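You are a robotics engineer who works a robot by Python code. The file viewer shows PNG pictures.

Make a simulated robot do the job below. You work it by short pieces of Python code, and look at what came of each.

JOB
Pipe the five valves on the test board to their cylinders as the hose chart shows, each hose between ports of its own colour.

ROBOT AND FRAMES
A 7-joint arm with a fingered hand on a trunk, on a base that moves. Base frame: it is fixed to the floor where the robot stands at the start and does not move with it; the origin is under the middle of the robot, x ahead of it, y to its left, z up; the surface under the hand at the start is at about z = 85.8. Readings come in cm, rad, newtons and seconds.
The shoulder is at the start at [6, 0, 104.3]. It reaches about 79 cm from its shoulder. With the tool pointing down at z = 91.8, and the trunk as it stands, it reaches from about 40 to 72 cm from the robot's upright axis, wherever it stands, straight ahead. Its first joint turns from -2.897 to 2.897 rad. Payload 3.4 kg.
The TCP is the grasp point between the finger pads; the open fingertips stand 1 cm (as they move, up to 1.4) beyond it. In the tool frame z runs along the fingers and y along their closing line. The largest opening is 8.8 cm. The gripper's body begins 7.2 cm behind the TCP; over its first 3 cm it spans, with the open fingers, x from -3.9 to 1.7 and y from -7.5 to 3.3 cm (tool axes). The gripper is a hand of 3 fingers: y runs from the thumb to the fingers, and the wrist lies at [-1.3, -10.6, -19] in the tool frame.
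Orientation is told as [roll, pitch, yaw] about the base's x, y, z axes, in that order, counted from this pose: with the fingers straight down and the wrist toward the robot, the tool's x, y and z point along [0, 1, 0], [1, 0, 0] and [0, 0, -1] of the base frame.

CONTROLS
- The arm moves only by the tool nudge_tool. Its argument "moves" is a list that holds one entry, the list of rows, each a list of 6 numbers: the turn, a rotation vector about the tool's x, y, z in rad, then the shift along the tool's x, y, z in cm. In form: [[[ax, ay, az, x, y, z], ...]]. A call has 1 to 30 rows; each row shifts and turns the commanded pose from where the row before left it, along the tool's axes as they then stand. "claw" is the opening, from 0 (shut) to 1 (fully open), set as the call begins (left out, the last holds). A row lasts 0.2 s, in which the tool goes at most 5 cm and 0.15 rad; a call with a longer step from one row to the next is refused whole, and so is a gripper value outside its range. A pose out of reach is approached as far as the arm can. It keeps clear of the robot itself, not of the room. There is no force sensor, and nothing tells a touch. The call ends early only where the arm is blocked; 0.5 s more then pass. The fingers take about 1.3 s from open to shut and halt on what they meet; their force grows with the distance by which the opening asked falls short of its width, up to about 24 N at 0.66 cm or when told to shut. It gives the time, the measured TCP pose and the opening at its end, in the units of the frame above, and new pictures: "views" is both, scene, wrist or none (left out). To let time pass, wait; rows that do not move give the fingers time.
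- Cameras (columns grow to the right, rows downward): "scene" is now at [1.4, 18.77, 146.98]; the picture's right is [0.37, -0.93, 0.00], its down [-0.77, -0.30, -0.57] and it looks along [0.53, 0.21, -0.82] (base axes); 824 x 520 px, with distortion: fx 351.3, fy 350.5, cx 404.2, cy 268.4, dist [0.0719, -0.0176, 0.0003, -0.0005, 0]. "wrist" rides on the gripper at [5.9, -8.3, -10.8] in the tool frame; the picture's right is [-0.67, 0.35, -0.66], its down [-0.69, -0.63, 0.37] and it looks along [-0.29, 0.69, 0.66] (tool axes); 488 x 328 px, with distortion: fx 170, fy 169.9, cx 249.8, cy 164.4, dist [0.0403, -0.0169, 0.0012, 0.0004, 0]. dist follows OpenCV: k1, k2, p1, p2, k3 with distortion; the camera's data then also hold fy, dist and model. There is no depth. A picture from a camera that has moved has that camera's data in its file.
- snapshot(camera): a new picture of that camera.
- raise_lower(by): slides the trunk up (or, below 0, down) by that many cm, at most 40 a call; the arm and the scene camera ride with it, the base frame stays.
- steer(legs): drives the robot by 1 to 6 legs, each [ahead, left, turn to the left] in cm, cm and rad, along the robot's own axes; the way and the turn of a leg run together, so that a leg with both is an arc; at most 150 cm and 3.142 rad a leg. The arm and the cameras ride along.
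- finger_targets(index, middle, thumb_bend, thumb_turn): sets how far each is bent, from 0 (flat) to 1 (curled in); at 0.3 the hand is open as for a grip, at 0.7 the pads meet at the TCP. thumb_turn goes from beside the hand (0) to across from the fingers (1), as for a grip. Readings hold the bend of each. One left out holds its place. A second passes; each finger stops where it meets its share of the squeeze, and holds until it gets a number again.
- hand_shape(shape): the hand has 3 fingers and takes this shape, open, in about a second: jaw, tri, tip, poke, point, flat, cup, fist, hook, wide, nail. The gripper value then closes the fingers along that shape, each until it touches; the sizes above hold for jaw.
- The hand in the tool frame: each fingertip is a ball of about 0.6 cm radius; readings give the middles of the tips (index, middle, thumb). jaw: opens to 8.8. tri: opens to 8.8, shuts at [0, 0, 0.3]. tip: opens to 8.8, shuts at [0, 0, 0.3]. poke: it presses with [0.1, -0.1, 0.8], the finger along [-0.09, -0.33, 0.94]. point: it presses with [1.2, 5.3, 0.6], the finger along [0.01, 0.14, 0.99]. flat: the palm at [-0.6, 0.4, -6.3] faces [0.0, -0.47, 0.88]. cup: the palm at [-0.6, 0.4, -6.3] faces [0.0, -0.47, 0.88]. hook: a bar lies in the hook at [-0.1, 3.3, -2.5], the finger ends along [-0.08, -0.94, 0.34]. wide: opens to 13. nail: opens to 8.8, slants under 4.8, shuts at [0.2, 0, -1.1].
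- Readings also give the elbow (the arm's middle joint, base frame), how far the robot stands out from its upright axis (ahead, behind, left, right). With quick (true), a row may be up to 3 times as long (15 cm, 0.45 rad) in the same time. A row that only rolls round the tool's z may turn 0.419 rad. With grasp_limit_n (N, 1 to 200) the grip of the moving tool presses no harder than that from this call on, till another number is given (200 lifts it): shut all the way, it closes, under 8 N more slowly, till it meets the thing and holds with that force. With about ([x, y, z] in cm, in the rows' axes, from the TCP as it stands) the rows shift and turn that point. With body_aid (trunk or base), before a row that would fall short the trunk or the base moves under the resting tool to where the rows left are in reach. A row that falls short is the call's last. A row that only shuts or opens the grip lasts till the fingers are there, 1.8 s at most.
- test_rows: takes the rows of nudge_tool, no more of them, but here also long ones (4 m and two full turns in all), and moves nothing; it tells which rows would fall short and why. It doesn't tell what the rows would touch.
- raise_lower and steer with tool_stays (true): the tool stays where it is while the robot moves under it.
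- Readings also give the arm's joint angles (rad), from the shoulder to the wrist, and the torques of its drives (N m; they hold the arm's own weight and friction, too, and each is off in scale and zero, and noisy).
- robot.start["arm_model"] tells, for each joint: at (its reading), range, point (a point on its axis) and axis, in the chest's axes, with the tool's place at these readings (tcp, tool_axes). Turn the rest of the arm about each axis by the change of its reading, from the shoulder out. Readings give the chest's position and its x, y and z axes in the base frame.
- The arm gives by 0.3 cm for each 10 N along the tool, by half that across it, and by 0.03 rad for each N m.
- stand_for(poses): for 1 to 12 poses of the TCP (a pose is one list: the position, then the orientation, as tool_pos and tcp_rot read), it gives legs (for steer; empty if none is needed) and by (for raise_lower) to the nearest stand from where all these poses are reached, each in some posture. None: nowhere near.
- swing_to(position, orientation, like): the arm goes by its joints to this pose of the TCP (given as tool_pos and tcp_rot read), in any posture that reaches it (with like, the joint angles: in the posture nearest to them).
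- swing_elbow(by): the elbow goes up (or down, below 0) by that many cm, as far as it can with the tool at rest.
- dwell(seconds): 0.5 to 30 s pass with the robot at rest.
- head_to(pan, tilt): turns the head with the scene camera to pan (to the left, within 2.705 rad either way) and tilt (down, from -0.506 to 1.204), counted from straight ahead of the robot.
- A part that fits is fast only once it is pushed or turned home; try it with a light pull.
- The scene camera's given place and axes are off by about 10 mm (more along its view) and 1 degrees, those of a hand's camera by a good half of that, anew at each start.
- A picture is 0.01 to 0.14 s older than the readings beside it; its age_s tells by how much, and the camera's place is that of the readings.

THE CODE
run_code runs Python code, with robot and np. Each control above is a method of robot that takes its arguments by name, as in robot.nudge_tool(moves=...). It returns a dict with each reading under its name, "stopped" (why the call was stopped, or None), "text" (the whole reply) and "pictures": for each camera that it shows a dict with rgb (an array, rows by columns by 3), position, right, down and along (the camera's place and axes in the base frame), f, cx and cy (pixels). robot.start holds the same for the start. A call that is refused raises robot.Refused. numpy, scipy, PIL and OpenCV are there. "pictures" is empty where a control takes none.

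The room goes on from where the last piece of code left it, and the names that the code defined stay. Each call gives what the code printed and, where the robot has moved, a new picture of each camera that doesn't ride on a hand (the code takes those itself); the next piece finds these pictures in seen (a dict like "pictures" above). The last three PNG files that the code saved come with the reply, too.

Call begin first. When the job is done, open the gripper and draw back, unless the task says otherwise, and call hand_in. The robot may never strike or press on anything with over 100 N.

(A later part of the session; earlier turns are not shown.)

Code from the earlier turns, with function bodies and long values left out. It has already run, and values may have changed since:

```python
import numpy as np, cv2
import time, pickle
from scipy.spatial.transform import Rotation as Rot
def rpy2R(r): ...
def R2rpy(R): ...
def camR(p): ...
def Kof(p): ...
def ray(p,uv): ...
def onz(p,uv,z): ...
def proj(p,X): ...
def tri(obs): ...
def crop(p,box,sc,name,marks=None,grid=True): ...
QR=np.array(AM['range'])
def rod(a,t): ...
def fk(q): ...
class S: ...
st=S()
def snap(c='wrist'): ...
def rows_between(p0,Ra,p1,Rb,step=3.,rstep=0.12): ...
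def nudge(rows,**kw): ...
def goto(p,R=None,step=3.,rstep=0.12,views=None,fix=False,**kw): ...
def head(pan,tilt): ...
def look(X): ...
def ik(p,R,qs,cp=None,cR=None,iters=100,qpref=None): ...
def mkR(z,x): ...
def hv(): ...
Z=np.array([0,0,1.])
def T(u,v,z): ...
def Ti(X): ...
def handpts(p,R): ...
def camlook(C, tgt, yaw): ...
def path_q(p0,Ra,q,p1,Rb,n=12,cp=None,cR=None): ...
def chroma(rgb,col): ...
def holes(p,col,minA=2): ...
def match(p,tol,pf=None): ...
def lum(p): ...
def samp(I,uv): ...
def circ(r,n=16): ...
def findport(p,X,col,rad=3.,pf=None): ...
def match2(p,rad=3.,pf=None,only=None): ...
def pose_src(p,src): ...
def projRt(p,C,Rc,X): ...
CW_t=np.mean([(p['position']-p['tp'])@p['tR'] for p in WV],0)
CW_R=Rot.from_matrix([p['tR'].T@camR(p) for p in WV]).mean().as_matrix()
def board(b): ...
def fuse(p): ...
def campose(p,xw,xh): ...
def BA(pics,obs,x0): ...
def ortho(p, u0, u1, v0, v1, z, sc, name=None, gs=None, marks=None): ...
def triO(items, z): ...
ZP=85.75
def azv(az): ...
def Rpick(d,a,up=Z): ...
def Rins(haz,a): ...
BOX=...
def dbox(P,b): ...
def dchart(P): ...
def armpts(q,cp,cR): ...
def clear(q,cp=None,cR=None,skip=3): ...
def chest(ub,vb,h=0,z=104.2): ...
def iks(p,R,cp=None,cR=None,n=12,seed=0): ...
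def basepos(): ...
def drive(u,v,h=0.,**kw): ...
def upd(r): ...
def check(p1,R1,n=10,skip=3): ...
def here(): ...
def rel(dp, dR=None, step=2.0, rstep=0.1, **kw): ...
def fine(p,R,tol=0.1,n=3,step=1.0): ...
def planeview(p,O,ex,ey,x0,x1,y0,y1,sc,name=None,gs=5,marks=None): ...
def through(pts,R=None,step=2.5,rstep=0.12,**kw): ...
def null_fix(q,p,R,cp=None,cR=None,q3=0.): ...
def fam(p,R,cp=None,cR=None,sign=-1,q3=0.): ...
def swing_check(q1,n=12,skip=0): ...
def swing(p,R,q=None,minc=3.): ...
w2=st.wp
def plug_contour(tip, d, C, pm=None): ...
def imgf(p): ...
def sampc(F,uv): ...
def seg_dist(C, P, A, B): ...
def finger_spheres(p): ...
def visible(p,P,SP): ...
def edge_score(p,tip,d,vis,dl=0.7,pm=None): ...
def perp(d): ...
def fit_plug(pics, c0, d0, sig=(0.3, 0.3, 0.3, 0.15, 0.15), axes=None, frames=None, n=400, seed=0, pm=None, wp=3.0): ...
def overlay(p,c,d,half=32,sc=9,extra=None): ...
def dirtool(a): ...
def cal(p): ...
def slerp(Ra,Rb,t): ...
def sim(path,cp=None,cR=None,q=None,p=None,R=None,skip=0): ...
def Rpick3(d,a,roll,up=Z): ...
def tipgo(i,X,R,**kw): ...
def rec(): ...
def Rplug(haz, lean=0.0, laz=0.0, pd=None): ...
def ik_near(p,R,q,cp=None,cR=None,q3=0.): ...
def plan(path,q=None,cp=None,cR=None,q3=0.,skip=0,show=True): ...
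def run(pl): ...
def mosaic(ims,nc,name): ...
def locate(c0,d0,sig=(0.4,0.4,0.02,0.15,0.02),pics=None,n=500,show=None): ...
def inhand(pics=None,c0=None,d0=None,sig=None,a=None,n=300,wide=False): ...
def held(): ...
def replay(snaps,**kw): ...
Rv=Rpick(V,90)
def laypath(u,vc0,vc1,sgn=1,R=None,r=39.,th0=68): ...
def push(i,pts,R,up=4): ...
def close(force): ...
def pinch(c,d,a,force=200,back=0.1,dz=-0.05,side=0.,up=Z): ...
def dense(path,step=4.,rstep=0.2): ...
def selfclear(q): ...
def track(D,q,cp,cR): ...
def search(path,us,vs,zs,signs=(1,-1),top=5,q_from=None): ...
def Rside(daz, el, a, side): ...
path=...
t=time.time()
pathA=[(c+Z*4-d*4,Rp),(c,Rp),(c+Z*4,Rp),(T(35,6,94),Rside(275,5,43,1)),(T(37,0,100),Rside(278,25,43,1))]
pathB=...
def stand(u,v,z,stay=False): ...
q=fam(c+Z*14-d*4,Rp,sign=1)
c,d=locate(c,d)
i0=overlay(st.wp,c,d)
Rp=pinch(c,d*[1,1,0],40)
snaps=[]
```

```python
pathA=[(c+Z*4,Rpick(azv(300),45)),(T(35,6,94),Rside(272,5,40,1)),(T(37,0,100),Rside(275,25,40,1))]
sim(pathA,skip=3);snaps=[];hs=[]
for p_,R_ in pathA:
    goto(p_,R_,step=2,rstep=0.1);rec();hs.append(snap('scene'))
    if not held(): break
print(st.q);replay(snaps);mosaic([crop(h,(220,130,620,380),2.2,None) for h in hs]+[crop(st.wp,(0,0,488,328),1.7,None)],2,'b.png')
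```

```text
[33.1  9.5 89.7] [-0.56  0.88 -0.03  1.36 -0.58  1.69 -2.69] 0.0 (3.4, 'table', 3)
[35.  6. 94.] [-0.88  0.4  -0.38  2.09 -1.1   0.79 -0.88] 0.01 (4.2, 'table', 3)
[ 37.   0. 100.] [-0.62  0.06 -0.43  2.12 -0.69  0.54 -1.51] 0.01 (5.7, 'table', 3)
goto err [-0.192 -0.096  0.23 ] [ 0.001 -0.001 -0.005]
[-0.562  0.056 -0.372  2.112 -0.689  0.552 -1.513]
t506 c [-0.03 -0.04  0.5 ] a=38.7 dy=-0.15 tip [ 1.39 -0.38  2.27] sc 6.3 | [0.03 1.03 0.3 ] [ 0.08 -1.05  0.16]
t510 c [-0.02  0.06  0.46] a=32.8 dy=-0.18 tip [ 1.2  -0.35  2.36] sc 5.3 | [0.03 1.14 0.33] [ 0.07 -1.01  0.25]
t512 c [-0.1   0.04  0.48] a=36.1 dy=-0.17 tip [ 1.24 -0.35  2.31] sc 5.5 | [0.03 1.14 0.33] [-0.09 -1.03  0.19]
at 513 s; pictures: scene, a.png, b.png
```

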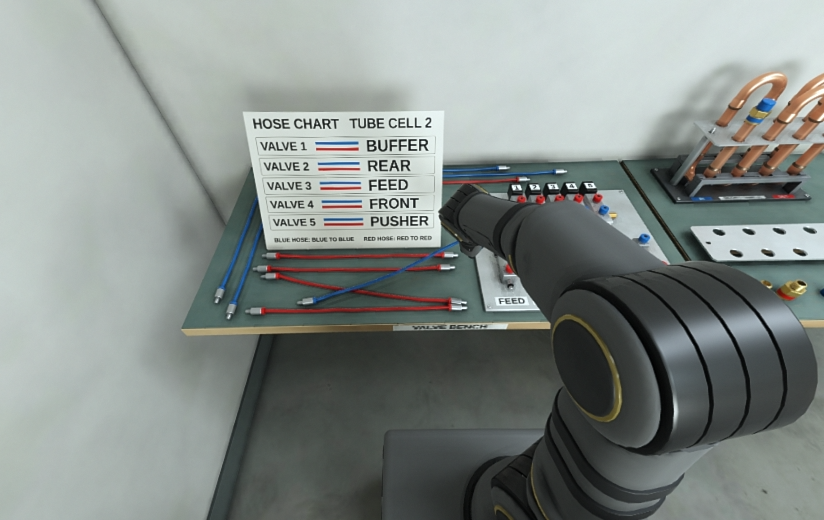

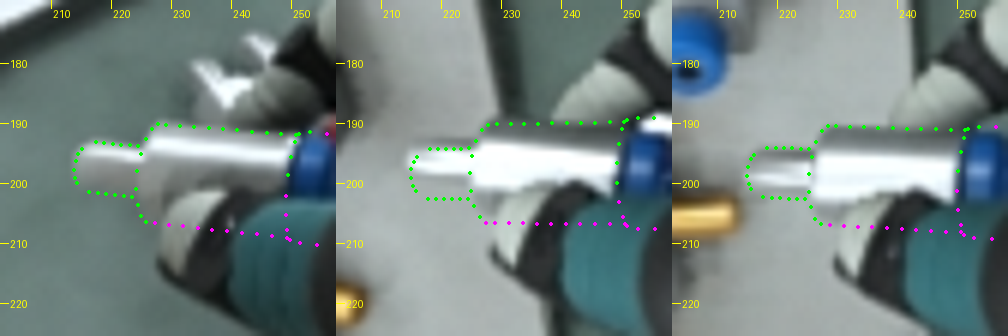

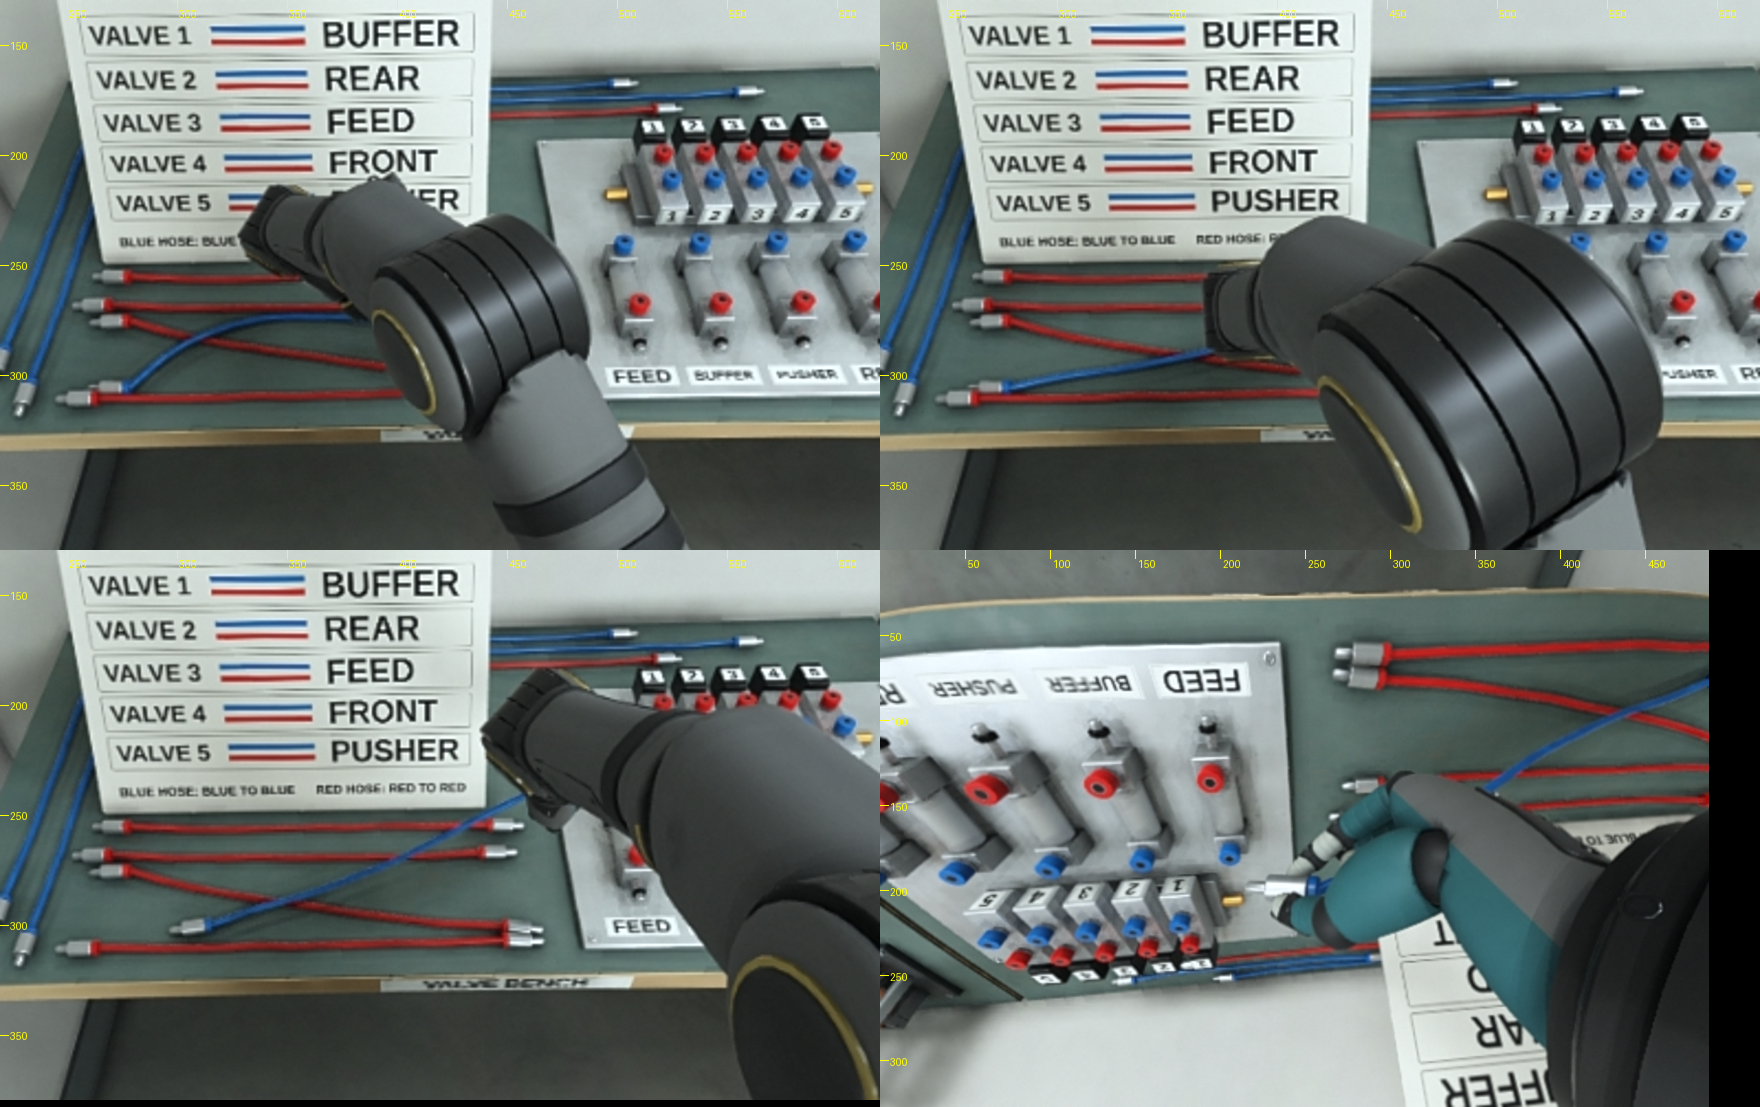

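```python
stand(-12,-22,99,stay=True);print(st.q)
pathB=[(T(41,2,110),Rside(285,30,37,1)),(T(43,-4,113),Rside(285,40,37,1)),(T(42,-11,112),Rside(282,55,37,1))]
sim(pathB,skip=3);snaps=[];hs=[];head(0.35,0.8)
for p_,R_ in pathB:
    goto(p_,R_,step=1.5,rstep=0.08);rec();hs.append(snap('scene'))
    if not held(): break
print(st.q);replay(snaps);mosaic([crop(h,(200,130,600,380),2.2,None) for h in hs]+[crop(st.wp,(0,0,488,328),1.7,None)],2,'b.png')
```

```text
base [-12.097 -22.032  -0.005]
[-0.895  0.375 -0.136  1.497 -0.613  1.108 -1.216]
[ 41.   2. 110.] [-0.76  0.47 -0.08  1.02 -0.42  1.31 -1.61] 0.0 (12.4, 'cyl', 3)
[ 43.  -4. 113.] [-0.55  0.37 -0.06  1.01 -0.19  1.29 -1.79] 0.0 (18.6, 'chart', 3)
[ 42. -11. 112.] [-0.31  0.19 -0.08  1.27  0.15  1.18 -1.96] 0.0 (20.7, 'chart', 3)
[-0.288  0.195 -0.056  1.264  0.14   1.175 -1.957]
t527 c [0.01 0.06 0.43] a=38.0 dy=-0.15 tip [ 1.41 -0.28  2.22] sc 6.0 | [0.03 1.14 0.33] [ 0.07 -1.01  0.12]
t530 c [0.01 0.05 0.45] a=36.8 dy=-0.14 tip [ 1.38 -0.27  2.27] sc 6.3 | [0.03 1.14 0.33] [ 0.07 -1.01  0.12]
t532 c [0.01 0.05 0.45] a=34.8 dy=-0.13 tip [ 1.31 -0.26  2.32] sc 5.8 | [0.03 1.14 0.33] [ 0.07 -1.01  0.12]
at 534 s; pictures: scene, a.png, b.png
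```

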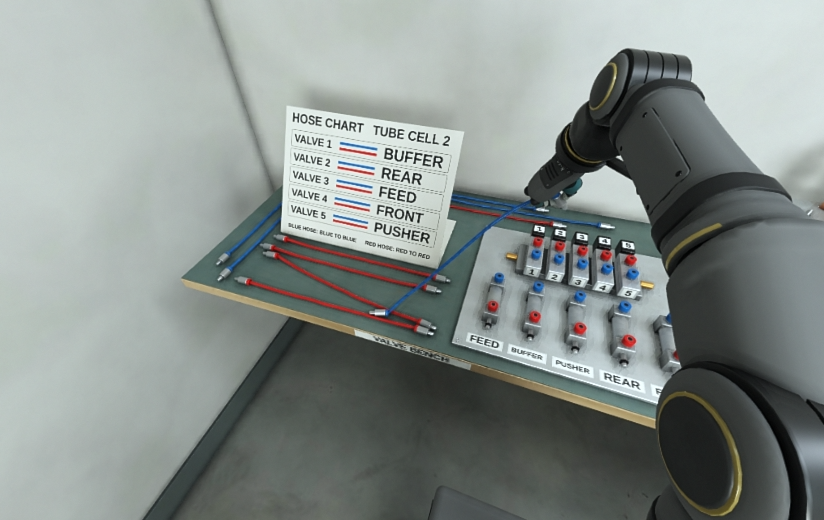

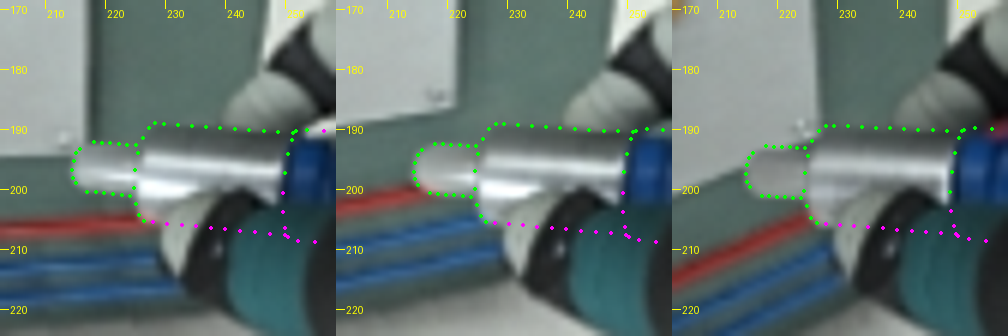

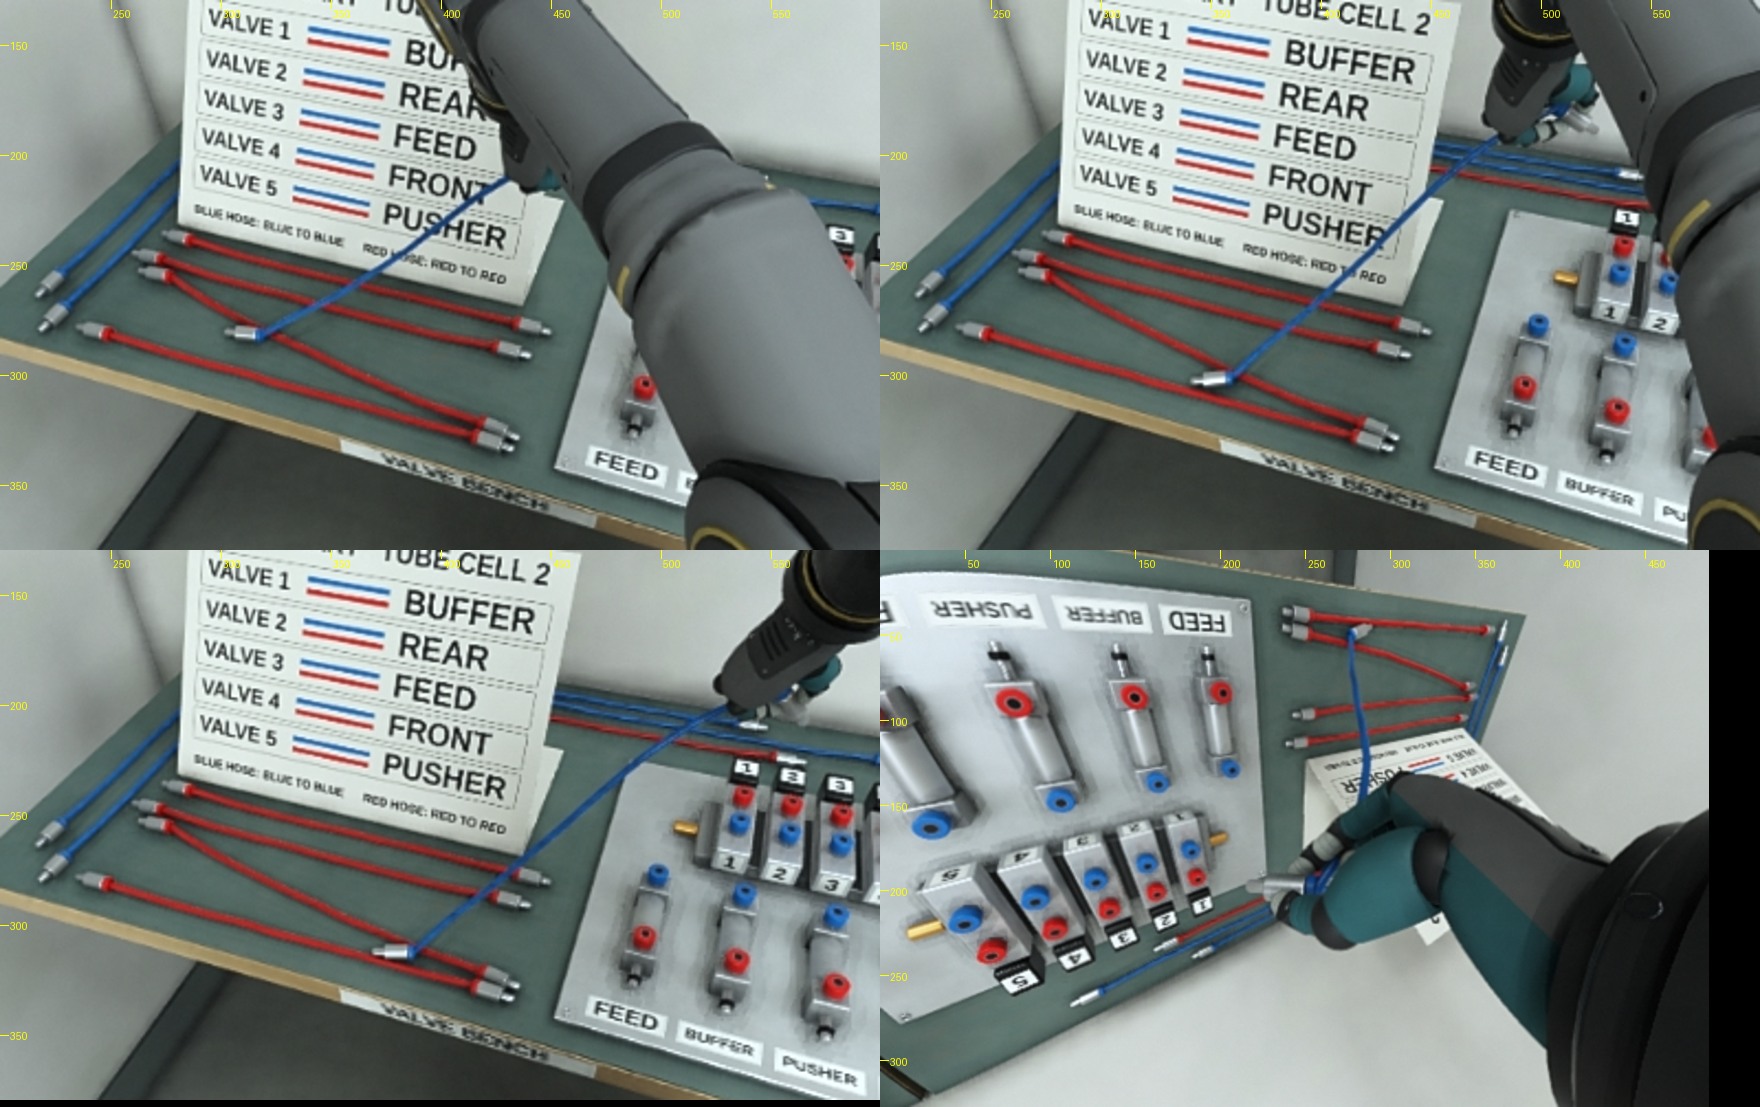

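```python
upd(robot.raise_lower(by=8,tool_stays=True))
Rm=Rside(282,55,37,1)
p1=[(T(39,0,122),Rm),(T(36,11,129),Rm),(T(35.5,14.5,129),Rm)]
sim(p1,skip=3);through(p1,step=2);upd(robot.dwell(seconds=1.5));snaps=[];rec();h1=snap('scene')
replay(snaps);mosaic([crop(h1,(200,0,600,380),2.2,None),crop(st.wp,(0,0,488,328),2,None)],2,'b.png')
```

```text
[ 39.  -0. 122.] [-0.53  0.29  0.01  1.05 -0.04  1.28 -1.64] 0.0 (23.1, 'cyl', 3)
[ 36.  11. 129.] [-0.71  0.63  0.36  0.36 -0.45  1.64 -1.39] 2.94 (31.4, 'chart', 3)
[ 35.5  14.5 129. ] [-0.6   0.8   1.48  0.36 -1.47  1.78 -1.25] 4.6 (33.0, 'table', 21)
through err [ 3.004 -6.793 -2.42 ]
t544 c [-0.16 -0.27 -0.07] a=29.0 dy=-0.12 tip [ 0.95 -0.55  1.92] sc 8.6 | [ 0.38 -1.12 -0.33] [-0.54  0.58 -0.24]
at 546 s; pictures: scene, a.png, b.png
```

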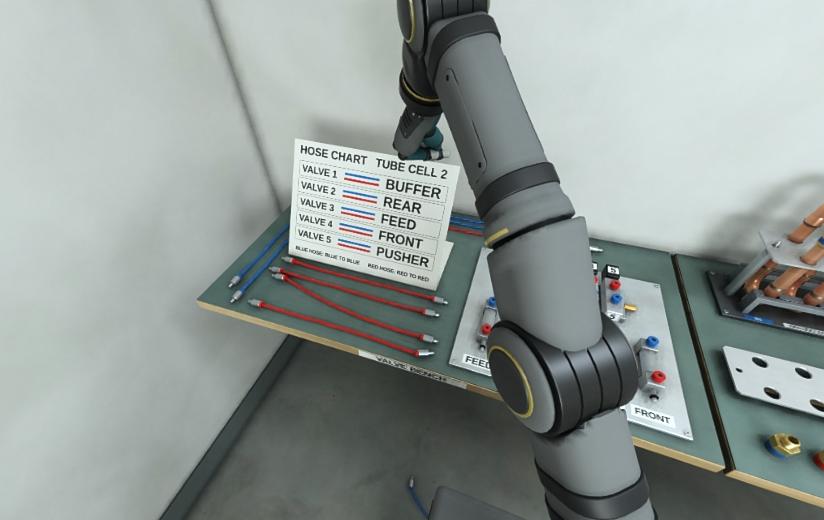

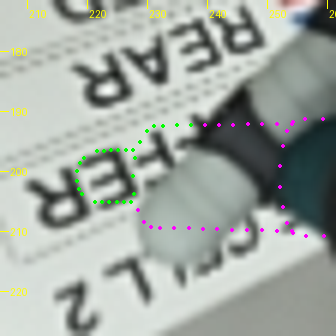

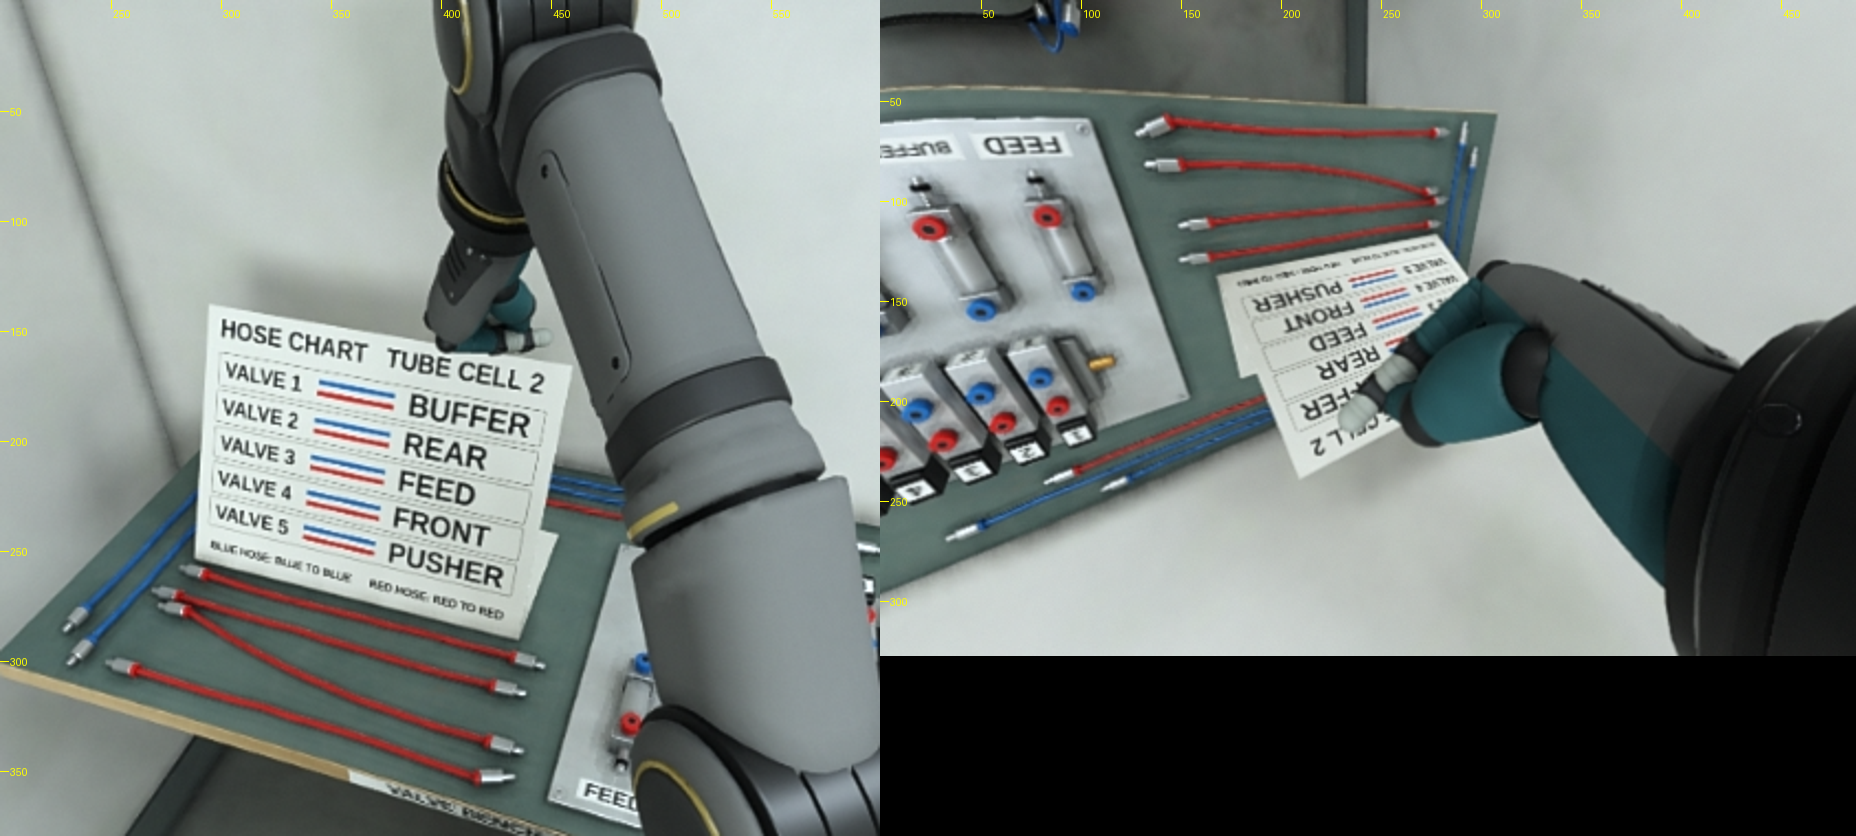

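```python
nudge([[0]*6],claw=0.3)
h1=head(0.3,1.2);h2=head(-0.3,1.2)
mosaic([crop(h1,(250,250,600,520),2.6,None),crop(h2,(150,250,500,520),2.6,None)],2,'a.png');print(basepos(),st.cp)
```

```text
[-12.095 -22.022  -0.005] [ -6.93 -23.75 107.05]
at 550 s; pictures: scene, a.png
```

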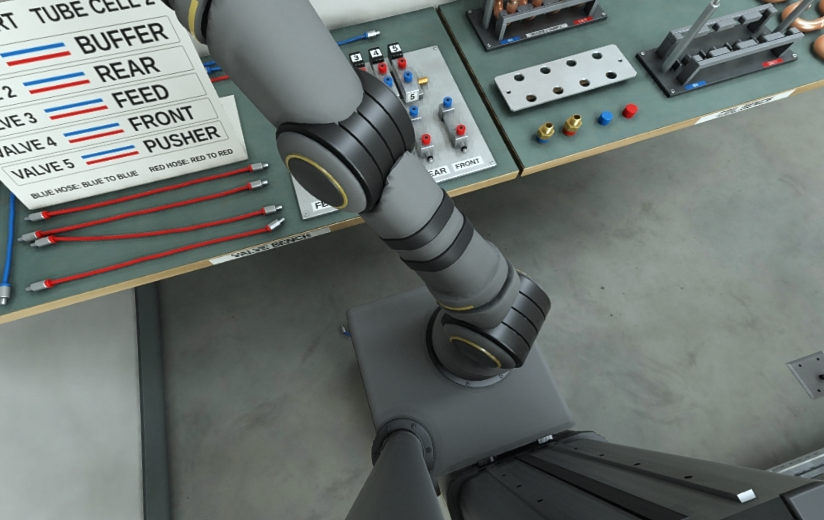

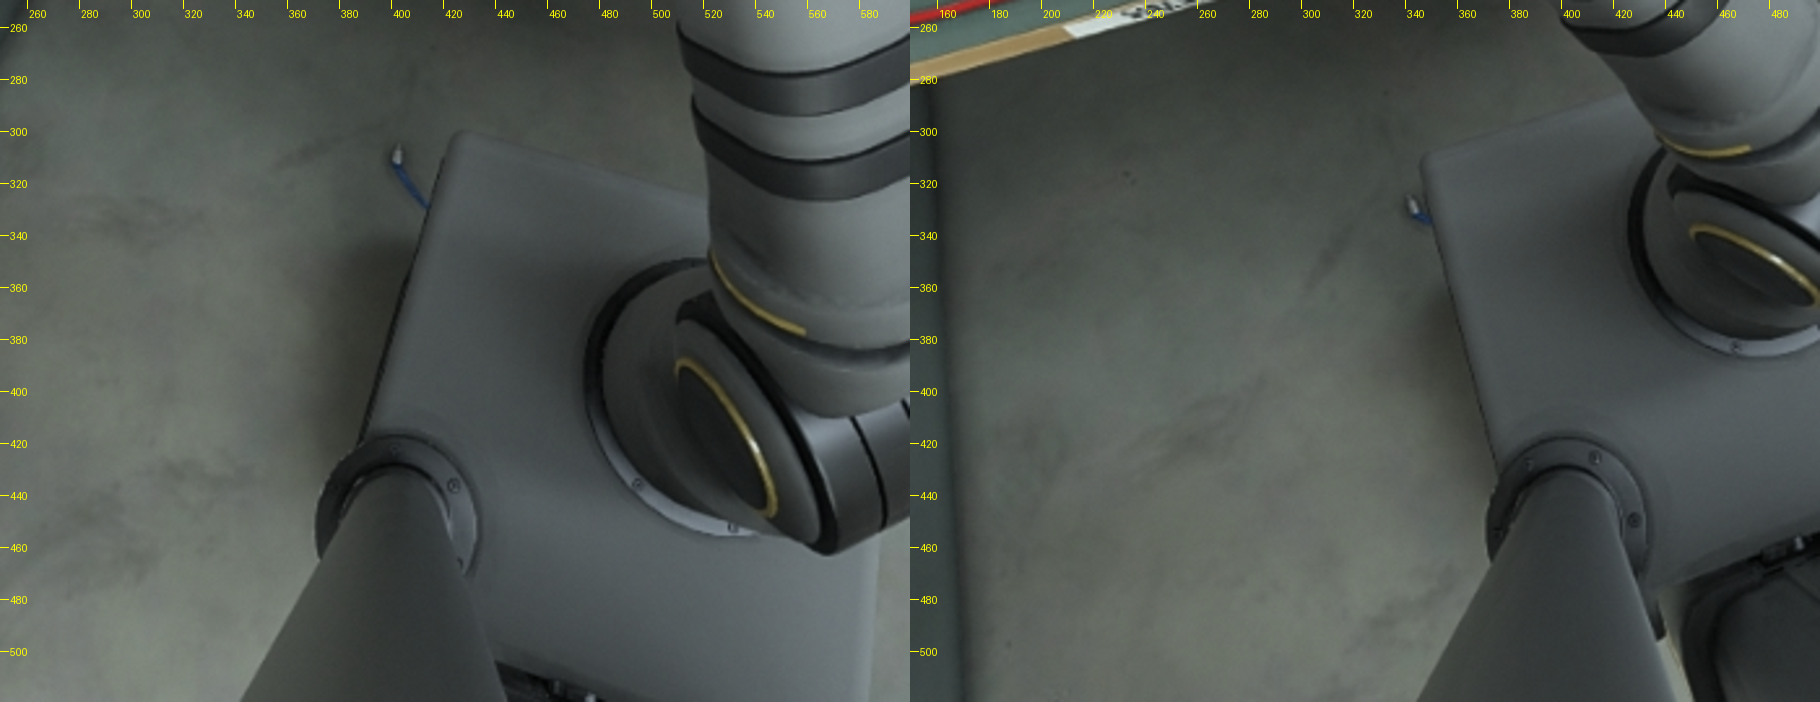

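```python
def lookpose(C,tgt,cp=None,cR=None):
    a=np.array(tgt)-C;a=a/np.linalg.norm(a);best=None
    for th in np.linspace(0,2*np.pi,12,endpoint=False):
        Rc=mkR(a,[1,0.01,0.02])@Rot.from_euler('z',th).as_matrix();R=Rot.from_matrix(Rc@CW_R.T).as_matrix();p=np.array(C)-R@CW_t
        for sg in (1,-1):
            q=fam(p,R,cp,cR,sg)
            if q is None: continue
            cl=min(clear(q,cp,cR,skip=0)[0],selfclear(q))
            if cl<4: continue
            sc=np.abs(q-st.q).sum()
            if best is None or sc<best[0]: best=(sc,p,R,q,cl)
    return best
b=lookpose(T(21,2,110),T(15,-10,0));print(b[0],Ti(b[1]),b[3],b[4])
swing(b[1],b[2],b[3]);here()
mosaic([crop(st.wp,(0,0,488,328),2,None),ortho(st.wp,-20,45,-45,25,0.7,12)],2,'a.png')
```

```text
1.6465833303806845 [22.789 -0.538 95.322] [-0.787  0.595  0.014  1.518 -0.138  1.463 -1.319] 5.33704699632902
swung [-0.764  0.6    0.045  1.511 -0.154  1.468 -1.311] dq 0.03 (9.0, 'cyl', 0)
at 552 s; pictures: scene, a.png
```

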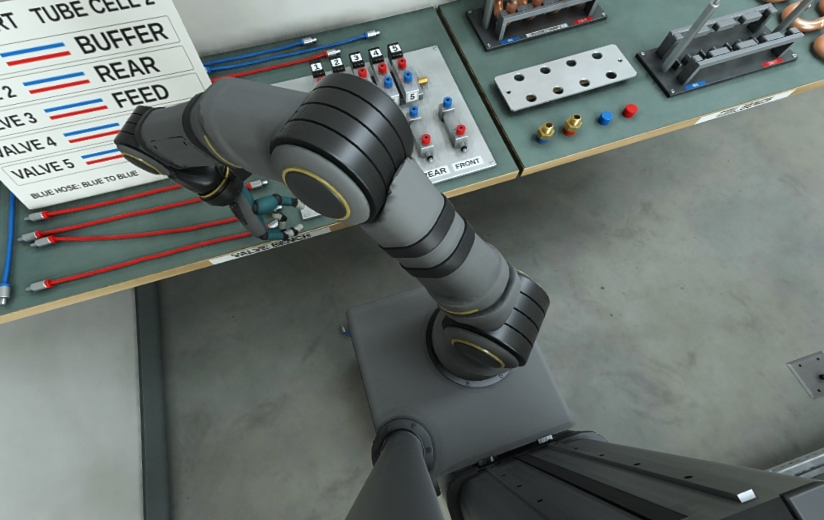

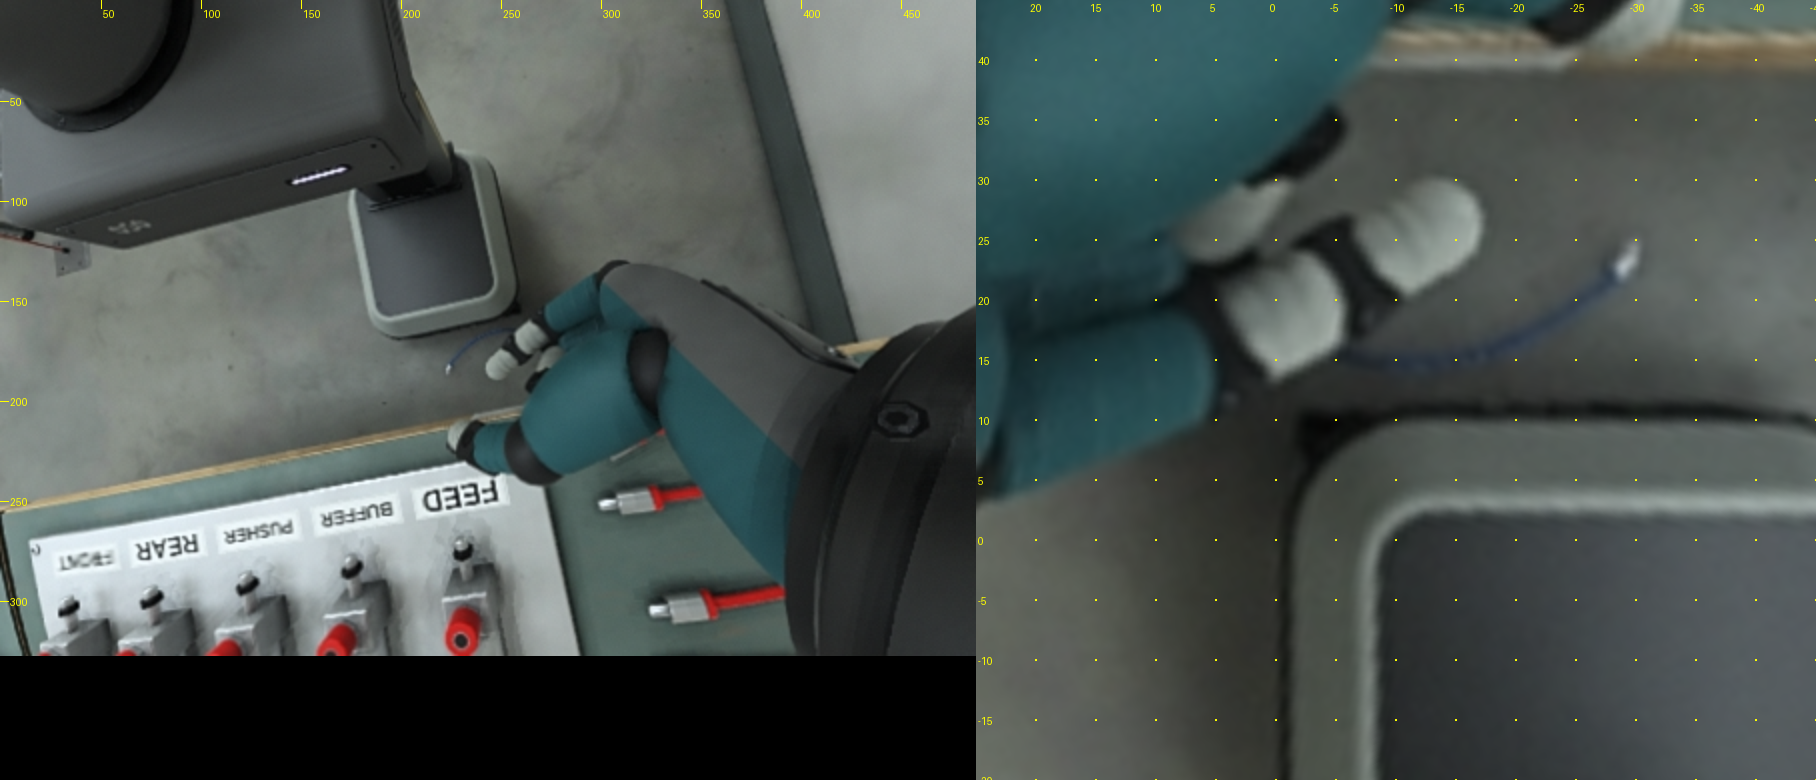

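```python
q=fam(T(32,-10,112),Rv,sign=1);swing(T(32,-10,112),Rv,q)
h1=head(2.7,0.95);h2=head(-2.2,0.95);h3=head(-1.3,0.95)
mosaic([ortho(cal(h),-130,40,-130,80,0,3,gs=20) for h in [h1,h2,h3]]+[crop(h,(0,0,824,520),0.76,None) for h in [h1,h2,h3]],3,'a.png')
```

```text
swung [-0.361 -0.201  0.012  1.953 -0.302  0.803  0.513] dq 0.01 (8.7, 'cyl', 0)
at 563 s; pictures: scene, a.png
```

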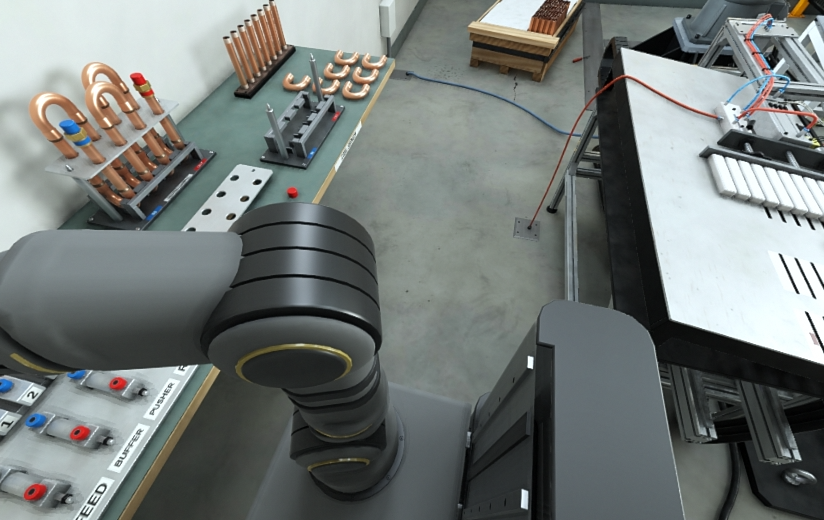

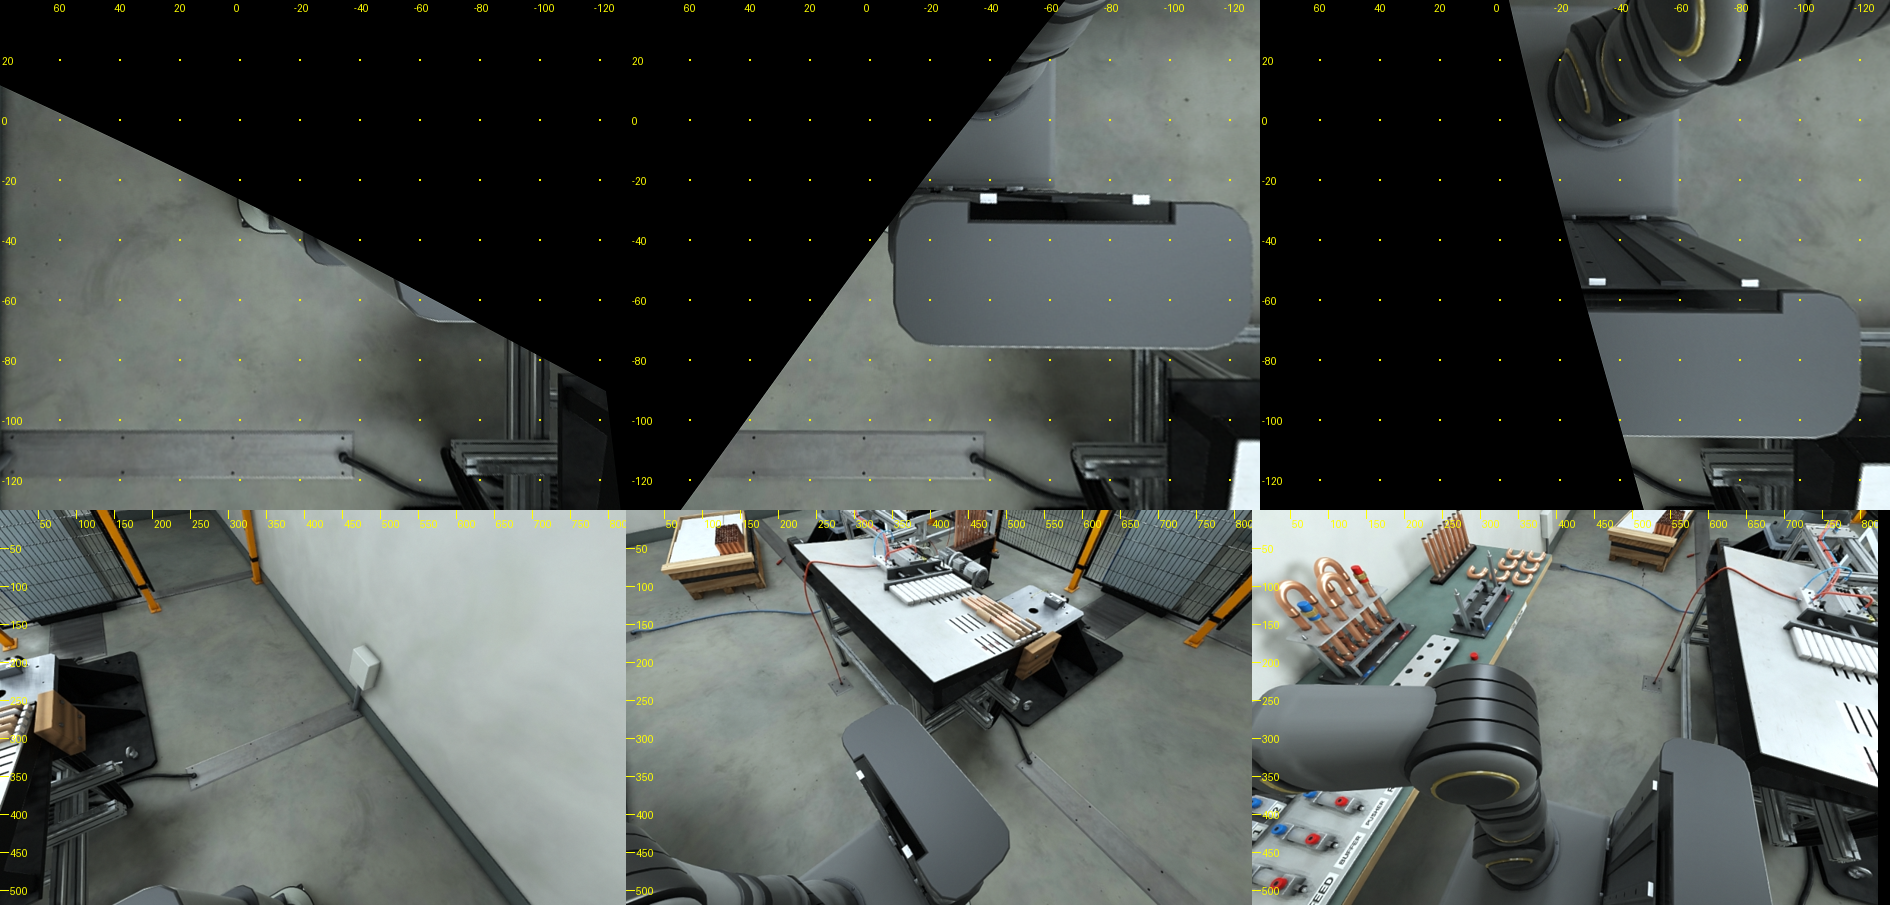

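```python
drive(-32,-16);drive(-32,-8);print(Ti(st.p),st.r['stands out'])
upd(robot.raise_lower(by=-30));upd(robot.raise_lower(by=float(st.r['trunk travel left (down, up)'][0]+0.3)));print(st.cp,Ti(st.p))
h=head(-0.15,1.0);here()
mosaic([ortho(cal(h),0,45,-40,20,0.6,15),ortho(st.wp,0,45,-40,20,0.6,15)],2,'a.png')
```

```text
base [-32.124 -15.886  -0.004]
base [-31.19   -7.89   -0.007]
[ 12.484   4.047 112.   ] [47.9, 27.5, 27.8, 27.2]
[-28.96 -14.53  53.08] [12.498  3.972 58.01 ]
at 576 s; pictures: scene, a.png
```

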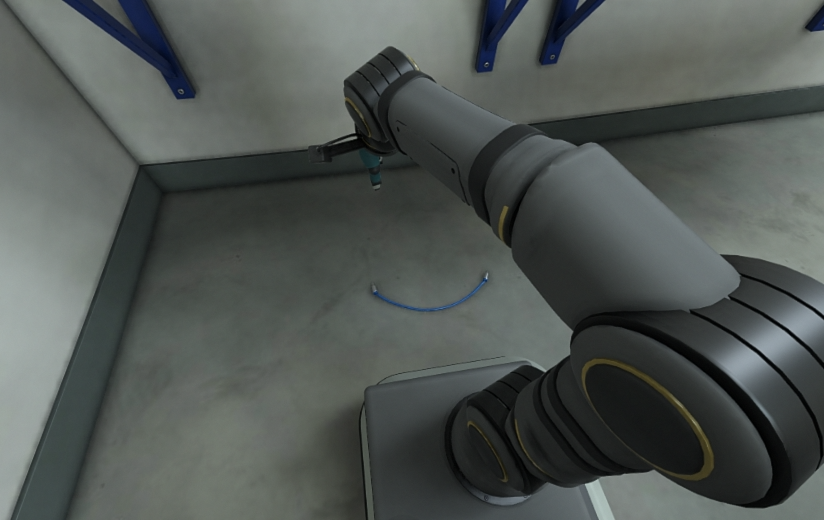

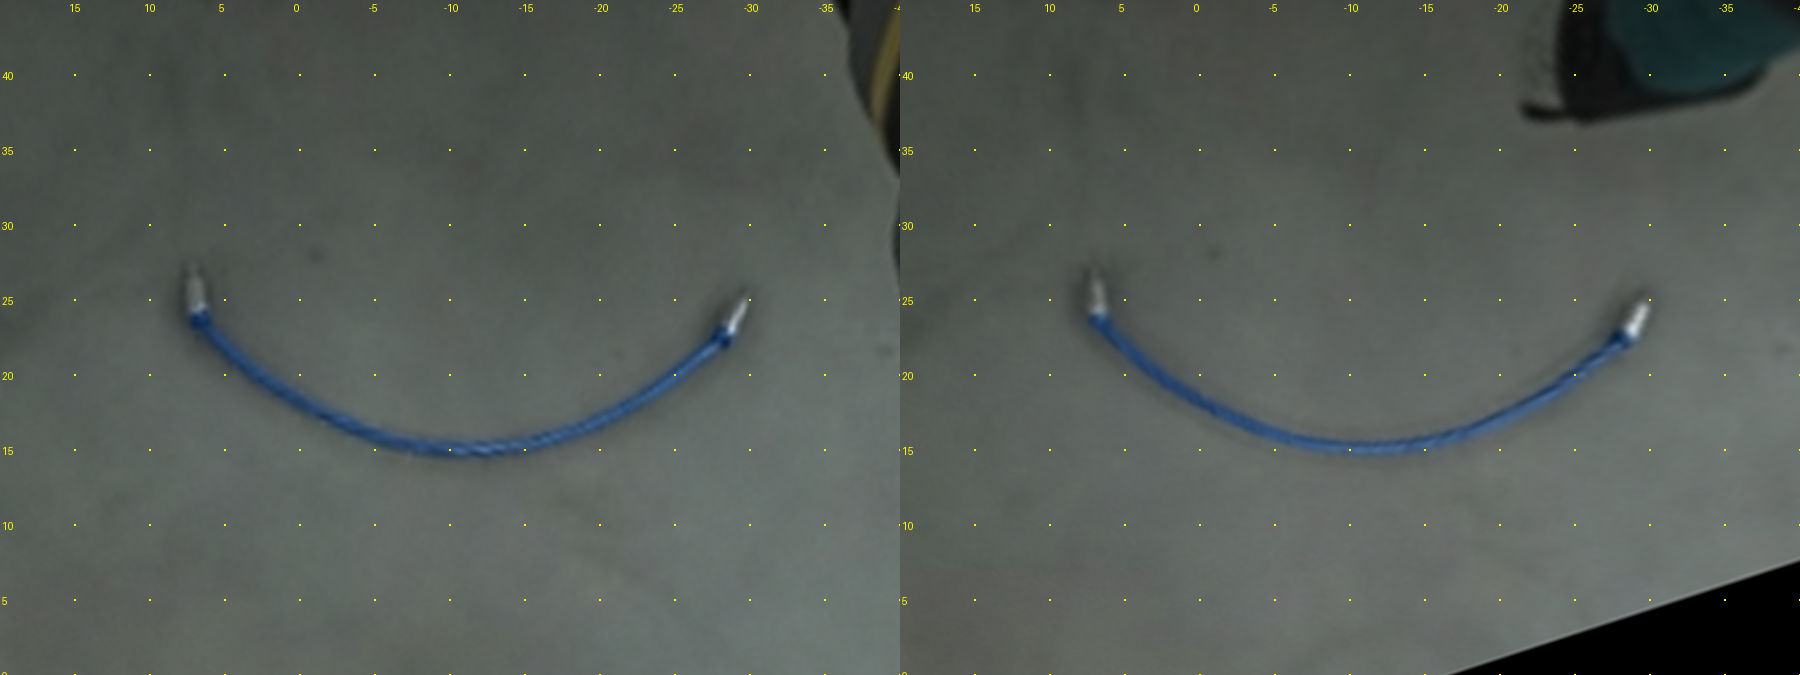

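```python
BOX['floor']=([-300,-300,-50],[300,300,0]);BOX['bracket']=([50,-60,40],[82,62,80])
def selfclear(q,zc=None):
    zc=st.cp[2] if zc is None else zc
    A=armpts(q,np.zeros(3),np.eye(3));P=A[:-3,:3];r=A[:-3,3]
    d1=dbox(P,([-12,-19,-30],[17,19,-15.3]))-r;d2=dbox(P,([-10,11,-16],[3,21,52]))-r;d3=dbox(P,([-26,-14,-60],[-11,14,30]))-r
    d4=dbox(P,([-25,-24,-zc],[24,24,-zc+20]))-r
    return min(d1.min(),d2.min(),d3.min(),d4.min())
def safe(path,minc=1.5,skip=3,show=False):
    D=dense([(st.p,st.R)]+list(path));q=st.q;worst=(99,);sc=99
    for p_,R_ in D[1:]:
        q,e=ik(p_,R_,q,None,None,25)
        if e>0.15 or q[3]<0.3: print('UNREACHABLE at',Ti(p_).round(1),q.round(2),round(e,2));return False
        worst=min(worst,clear(q,skip=skip));sc=min(sc,selfclear(q))
    if show or worst[0]<minc or sc<0.5: print('path: end q',q.round(2),'clear',worst,'self %.1f'%sc)
    return worst[0]>=minc and sc>=0.5
def move(path,step=2.5,rstep=0.11,minc=1.5,skip=3,**kw):
    if not safe(path,minc,skip): raise RuntimeError('path refused')
    through(list(path),step=step,rstep=rstep,**kw)
    if np.linalg.norm(st.p-path[-1][0])>0.9: raise RuntimeError('fell short')
drive(-23,6)
upd(robot.hand_shape(shape='tri'));nudge([[0]*6],claw=0.28,grasp_limit_n=200)
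c=T(25.2,6.8,0.75);d=azv(5);Rp=Rpick3(d,68,5)
q=fam(c+Z*20-d*6,Rp,sign=1);print(q,selfclear(q));swing(c+Z*20-d*6,Rp,q)
move([(c+Z*9-d*5,Rp)]);here();w1=st.wp
move([(c+Z*5-d*3-Rp[:,1]*3,Rp)]);here();w2=st.wp
c,d=locate(c,d,(0.5,0.5,0.3,0.2,0.03),[w1,w2],n=800);print(st.q)
mosaic([overlay(w1,c,d),overlay(w2,c,d)],2,'a.png')
```

```text
base [-23.422   5.84   -0.006]
[-1.27   1.195 -0.79   2.139 -0.218  0.234  2.617] 3.2229514822414522
swing refused by me (-7.6, 'chart', 0) [[20.726 17.664 57.88 ]
 [21.472 19.094 53.104]
 [21.718 20.242 48.262]
 [21.528 20.982 43.453]
 [20.994 21.213 38.787]
 [20.229 20.867 34.387]
 [19.366 19.919 30.38 ]
 [18.546 18.391 26.895]
 [17.91  16.357 24.051]
 [17.583 13.943 21.952]
 [17.663 11.319 20.677]
 [18.206  8.689 20.274]
 [19.221  6.279 20.751]]
UNREACHABLE at [20.4 10.8 28.3] [-0.12  0.55  0.32  2.33 -1.82  0.84  2.97] 0.83
Traceback (most recent call last):
  File "code86", line 25, in <module>
    move([(c+Z*9-d*5,Rp)]);here();w1=st.wp
    ~~~~^^^^^^^^^^^^^^^^^^
  File "code86", line 18, in move
    if not safe(path,minc,skip): raise RuntimeError('path refused')
                                 ^^^^^^^^^^^^^^^^^^^^^^^^^^^^^^^^^^
RuntimeError: path refused
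at 580 s; pictures: scene
```

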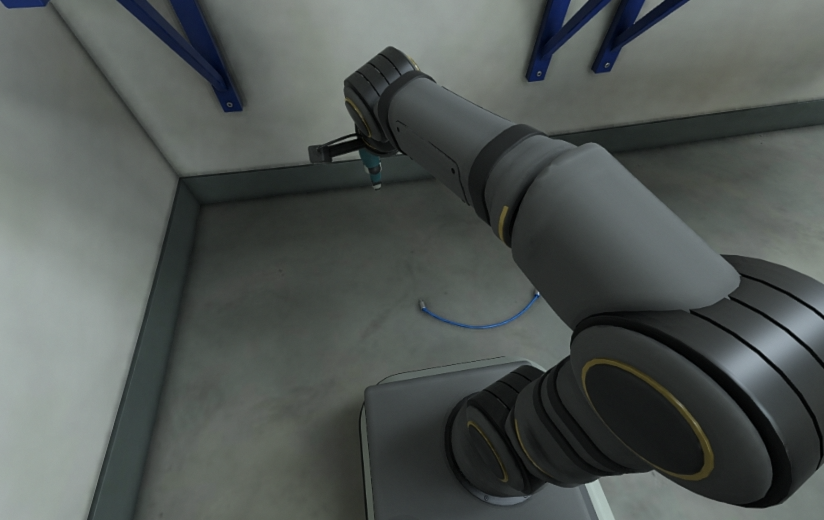

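```python
def dchart(P):
    n=np.array([-25.5,15.1]);n/=np.linalg.norm(n)
    d=np.stack([(P[:,0]-46.5)*n[0]+(P[:,2]-85)*n[1],P[:,2]-111,85-P[:,2],8.2-P[:,1],P[:,1]-49.6,P[:,0]-(67-(P[:,2]-85)*0.17)],1)
    return np.linalg.norm(np.maximum(d,0),axis=1)+np.minimum(d.max(1),0)
def swing(p,R,q=None,minc=3.,sign=-1):
    if q is None: q=fam(p,R,sign=sign)
    c,zs=swing_check(q)
    if c[0]<minc: raise RuntimeError('swing refused by me %s %s'%(c,zs.round(0).tolist()))
    upd(robot.swing_to(position=[float(v) for v in p],orientation=[float(v) for v in R2rpy(R)],like=[float(v) for v in q]))
    print('swung',st.q.round(2),'dq',np.abs(st.q-q).max().round(2),c);return True
q=fam(c+Z*20-d*6,Rp,sign=-1);print(q,selfclear(q));swing(c+Z*20-d*6,Rp,q)
move([(c+Z*9-d*5,Rp)]);here();w1=st.wp
move([(c+Z*5-d*3-Rp[:,1]*3,Rp)]);here();w2=st.wp
c,d=locate(c,d,(0.5,0.5,0.3,0.2,0.03),[w1,w2],n=800);print(st.q)
mosaic([overlay(w1,c,d),overlay(w2,c,d)],2,'a.png')
```

```text
[-0.418  0.868 -0.002  2.139  1.598 -0.809  0.354] 10.499174513609653
swung [-0.42  0.87 -0.01  2.14  1.59 -0.8   0.36] dq 0.01 (10.2, 'table', 7)
plug [24.85  6.8   0.49] az 6 el -1 sc 5.6
[-0.44   1.475  0.033  1.543  1.611 -0.85   0.37 ]
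at 586 s; pictures: scene, a.png
```

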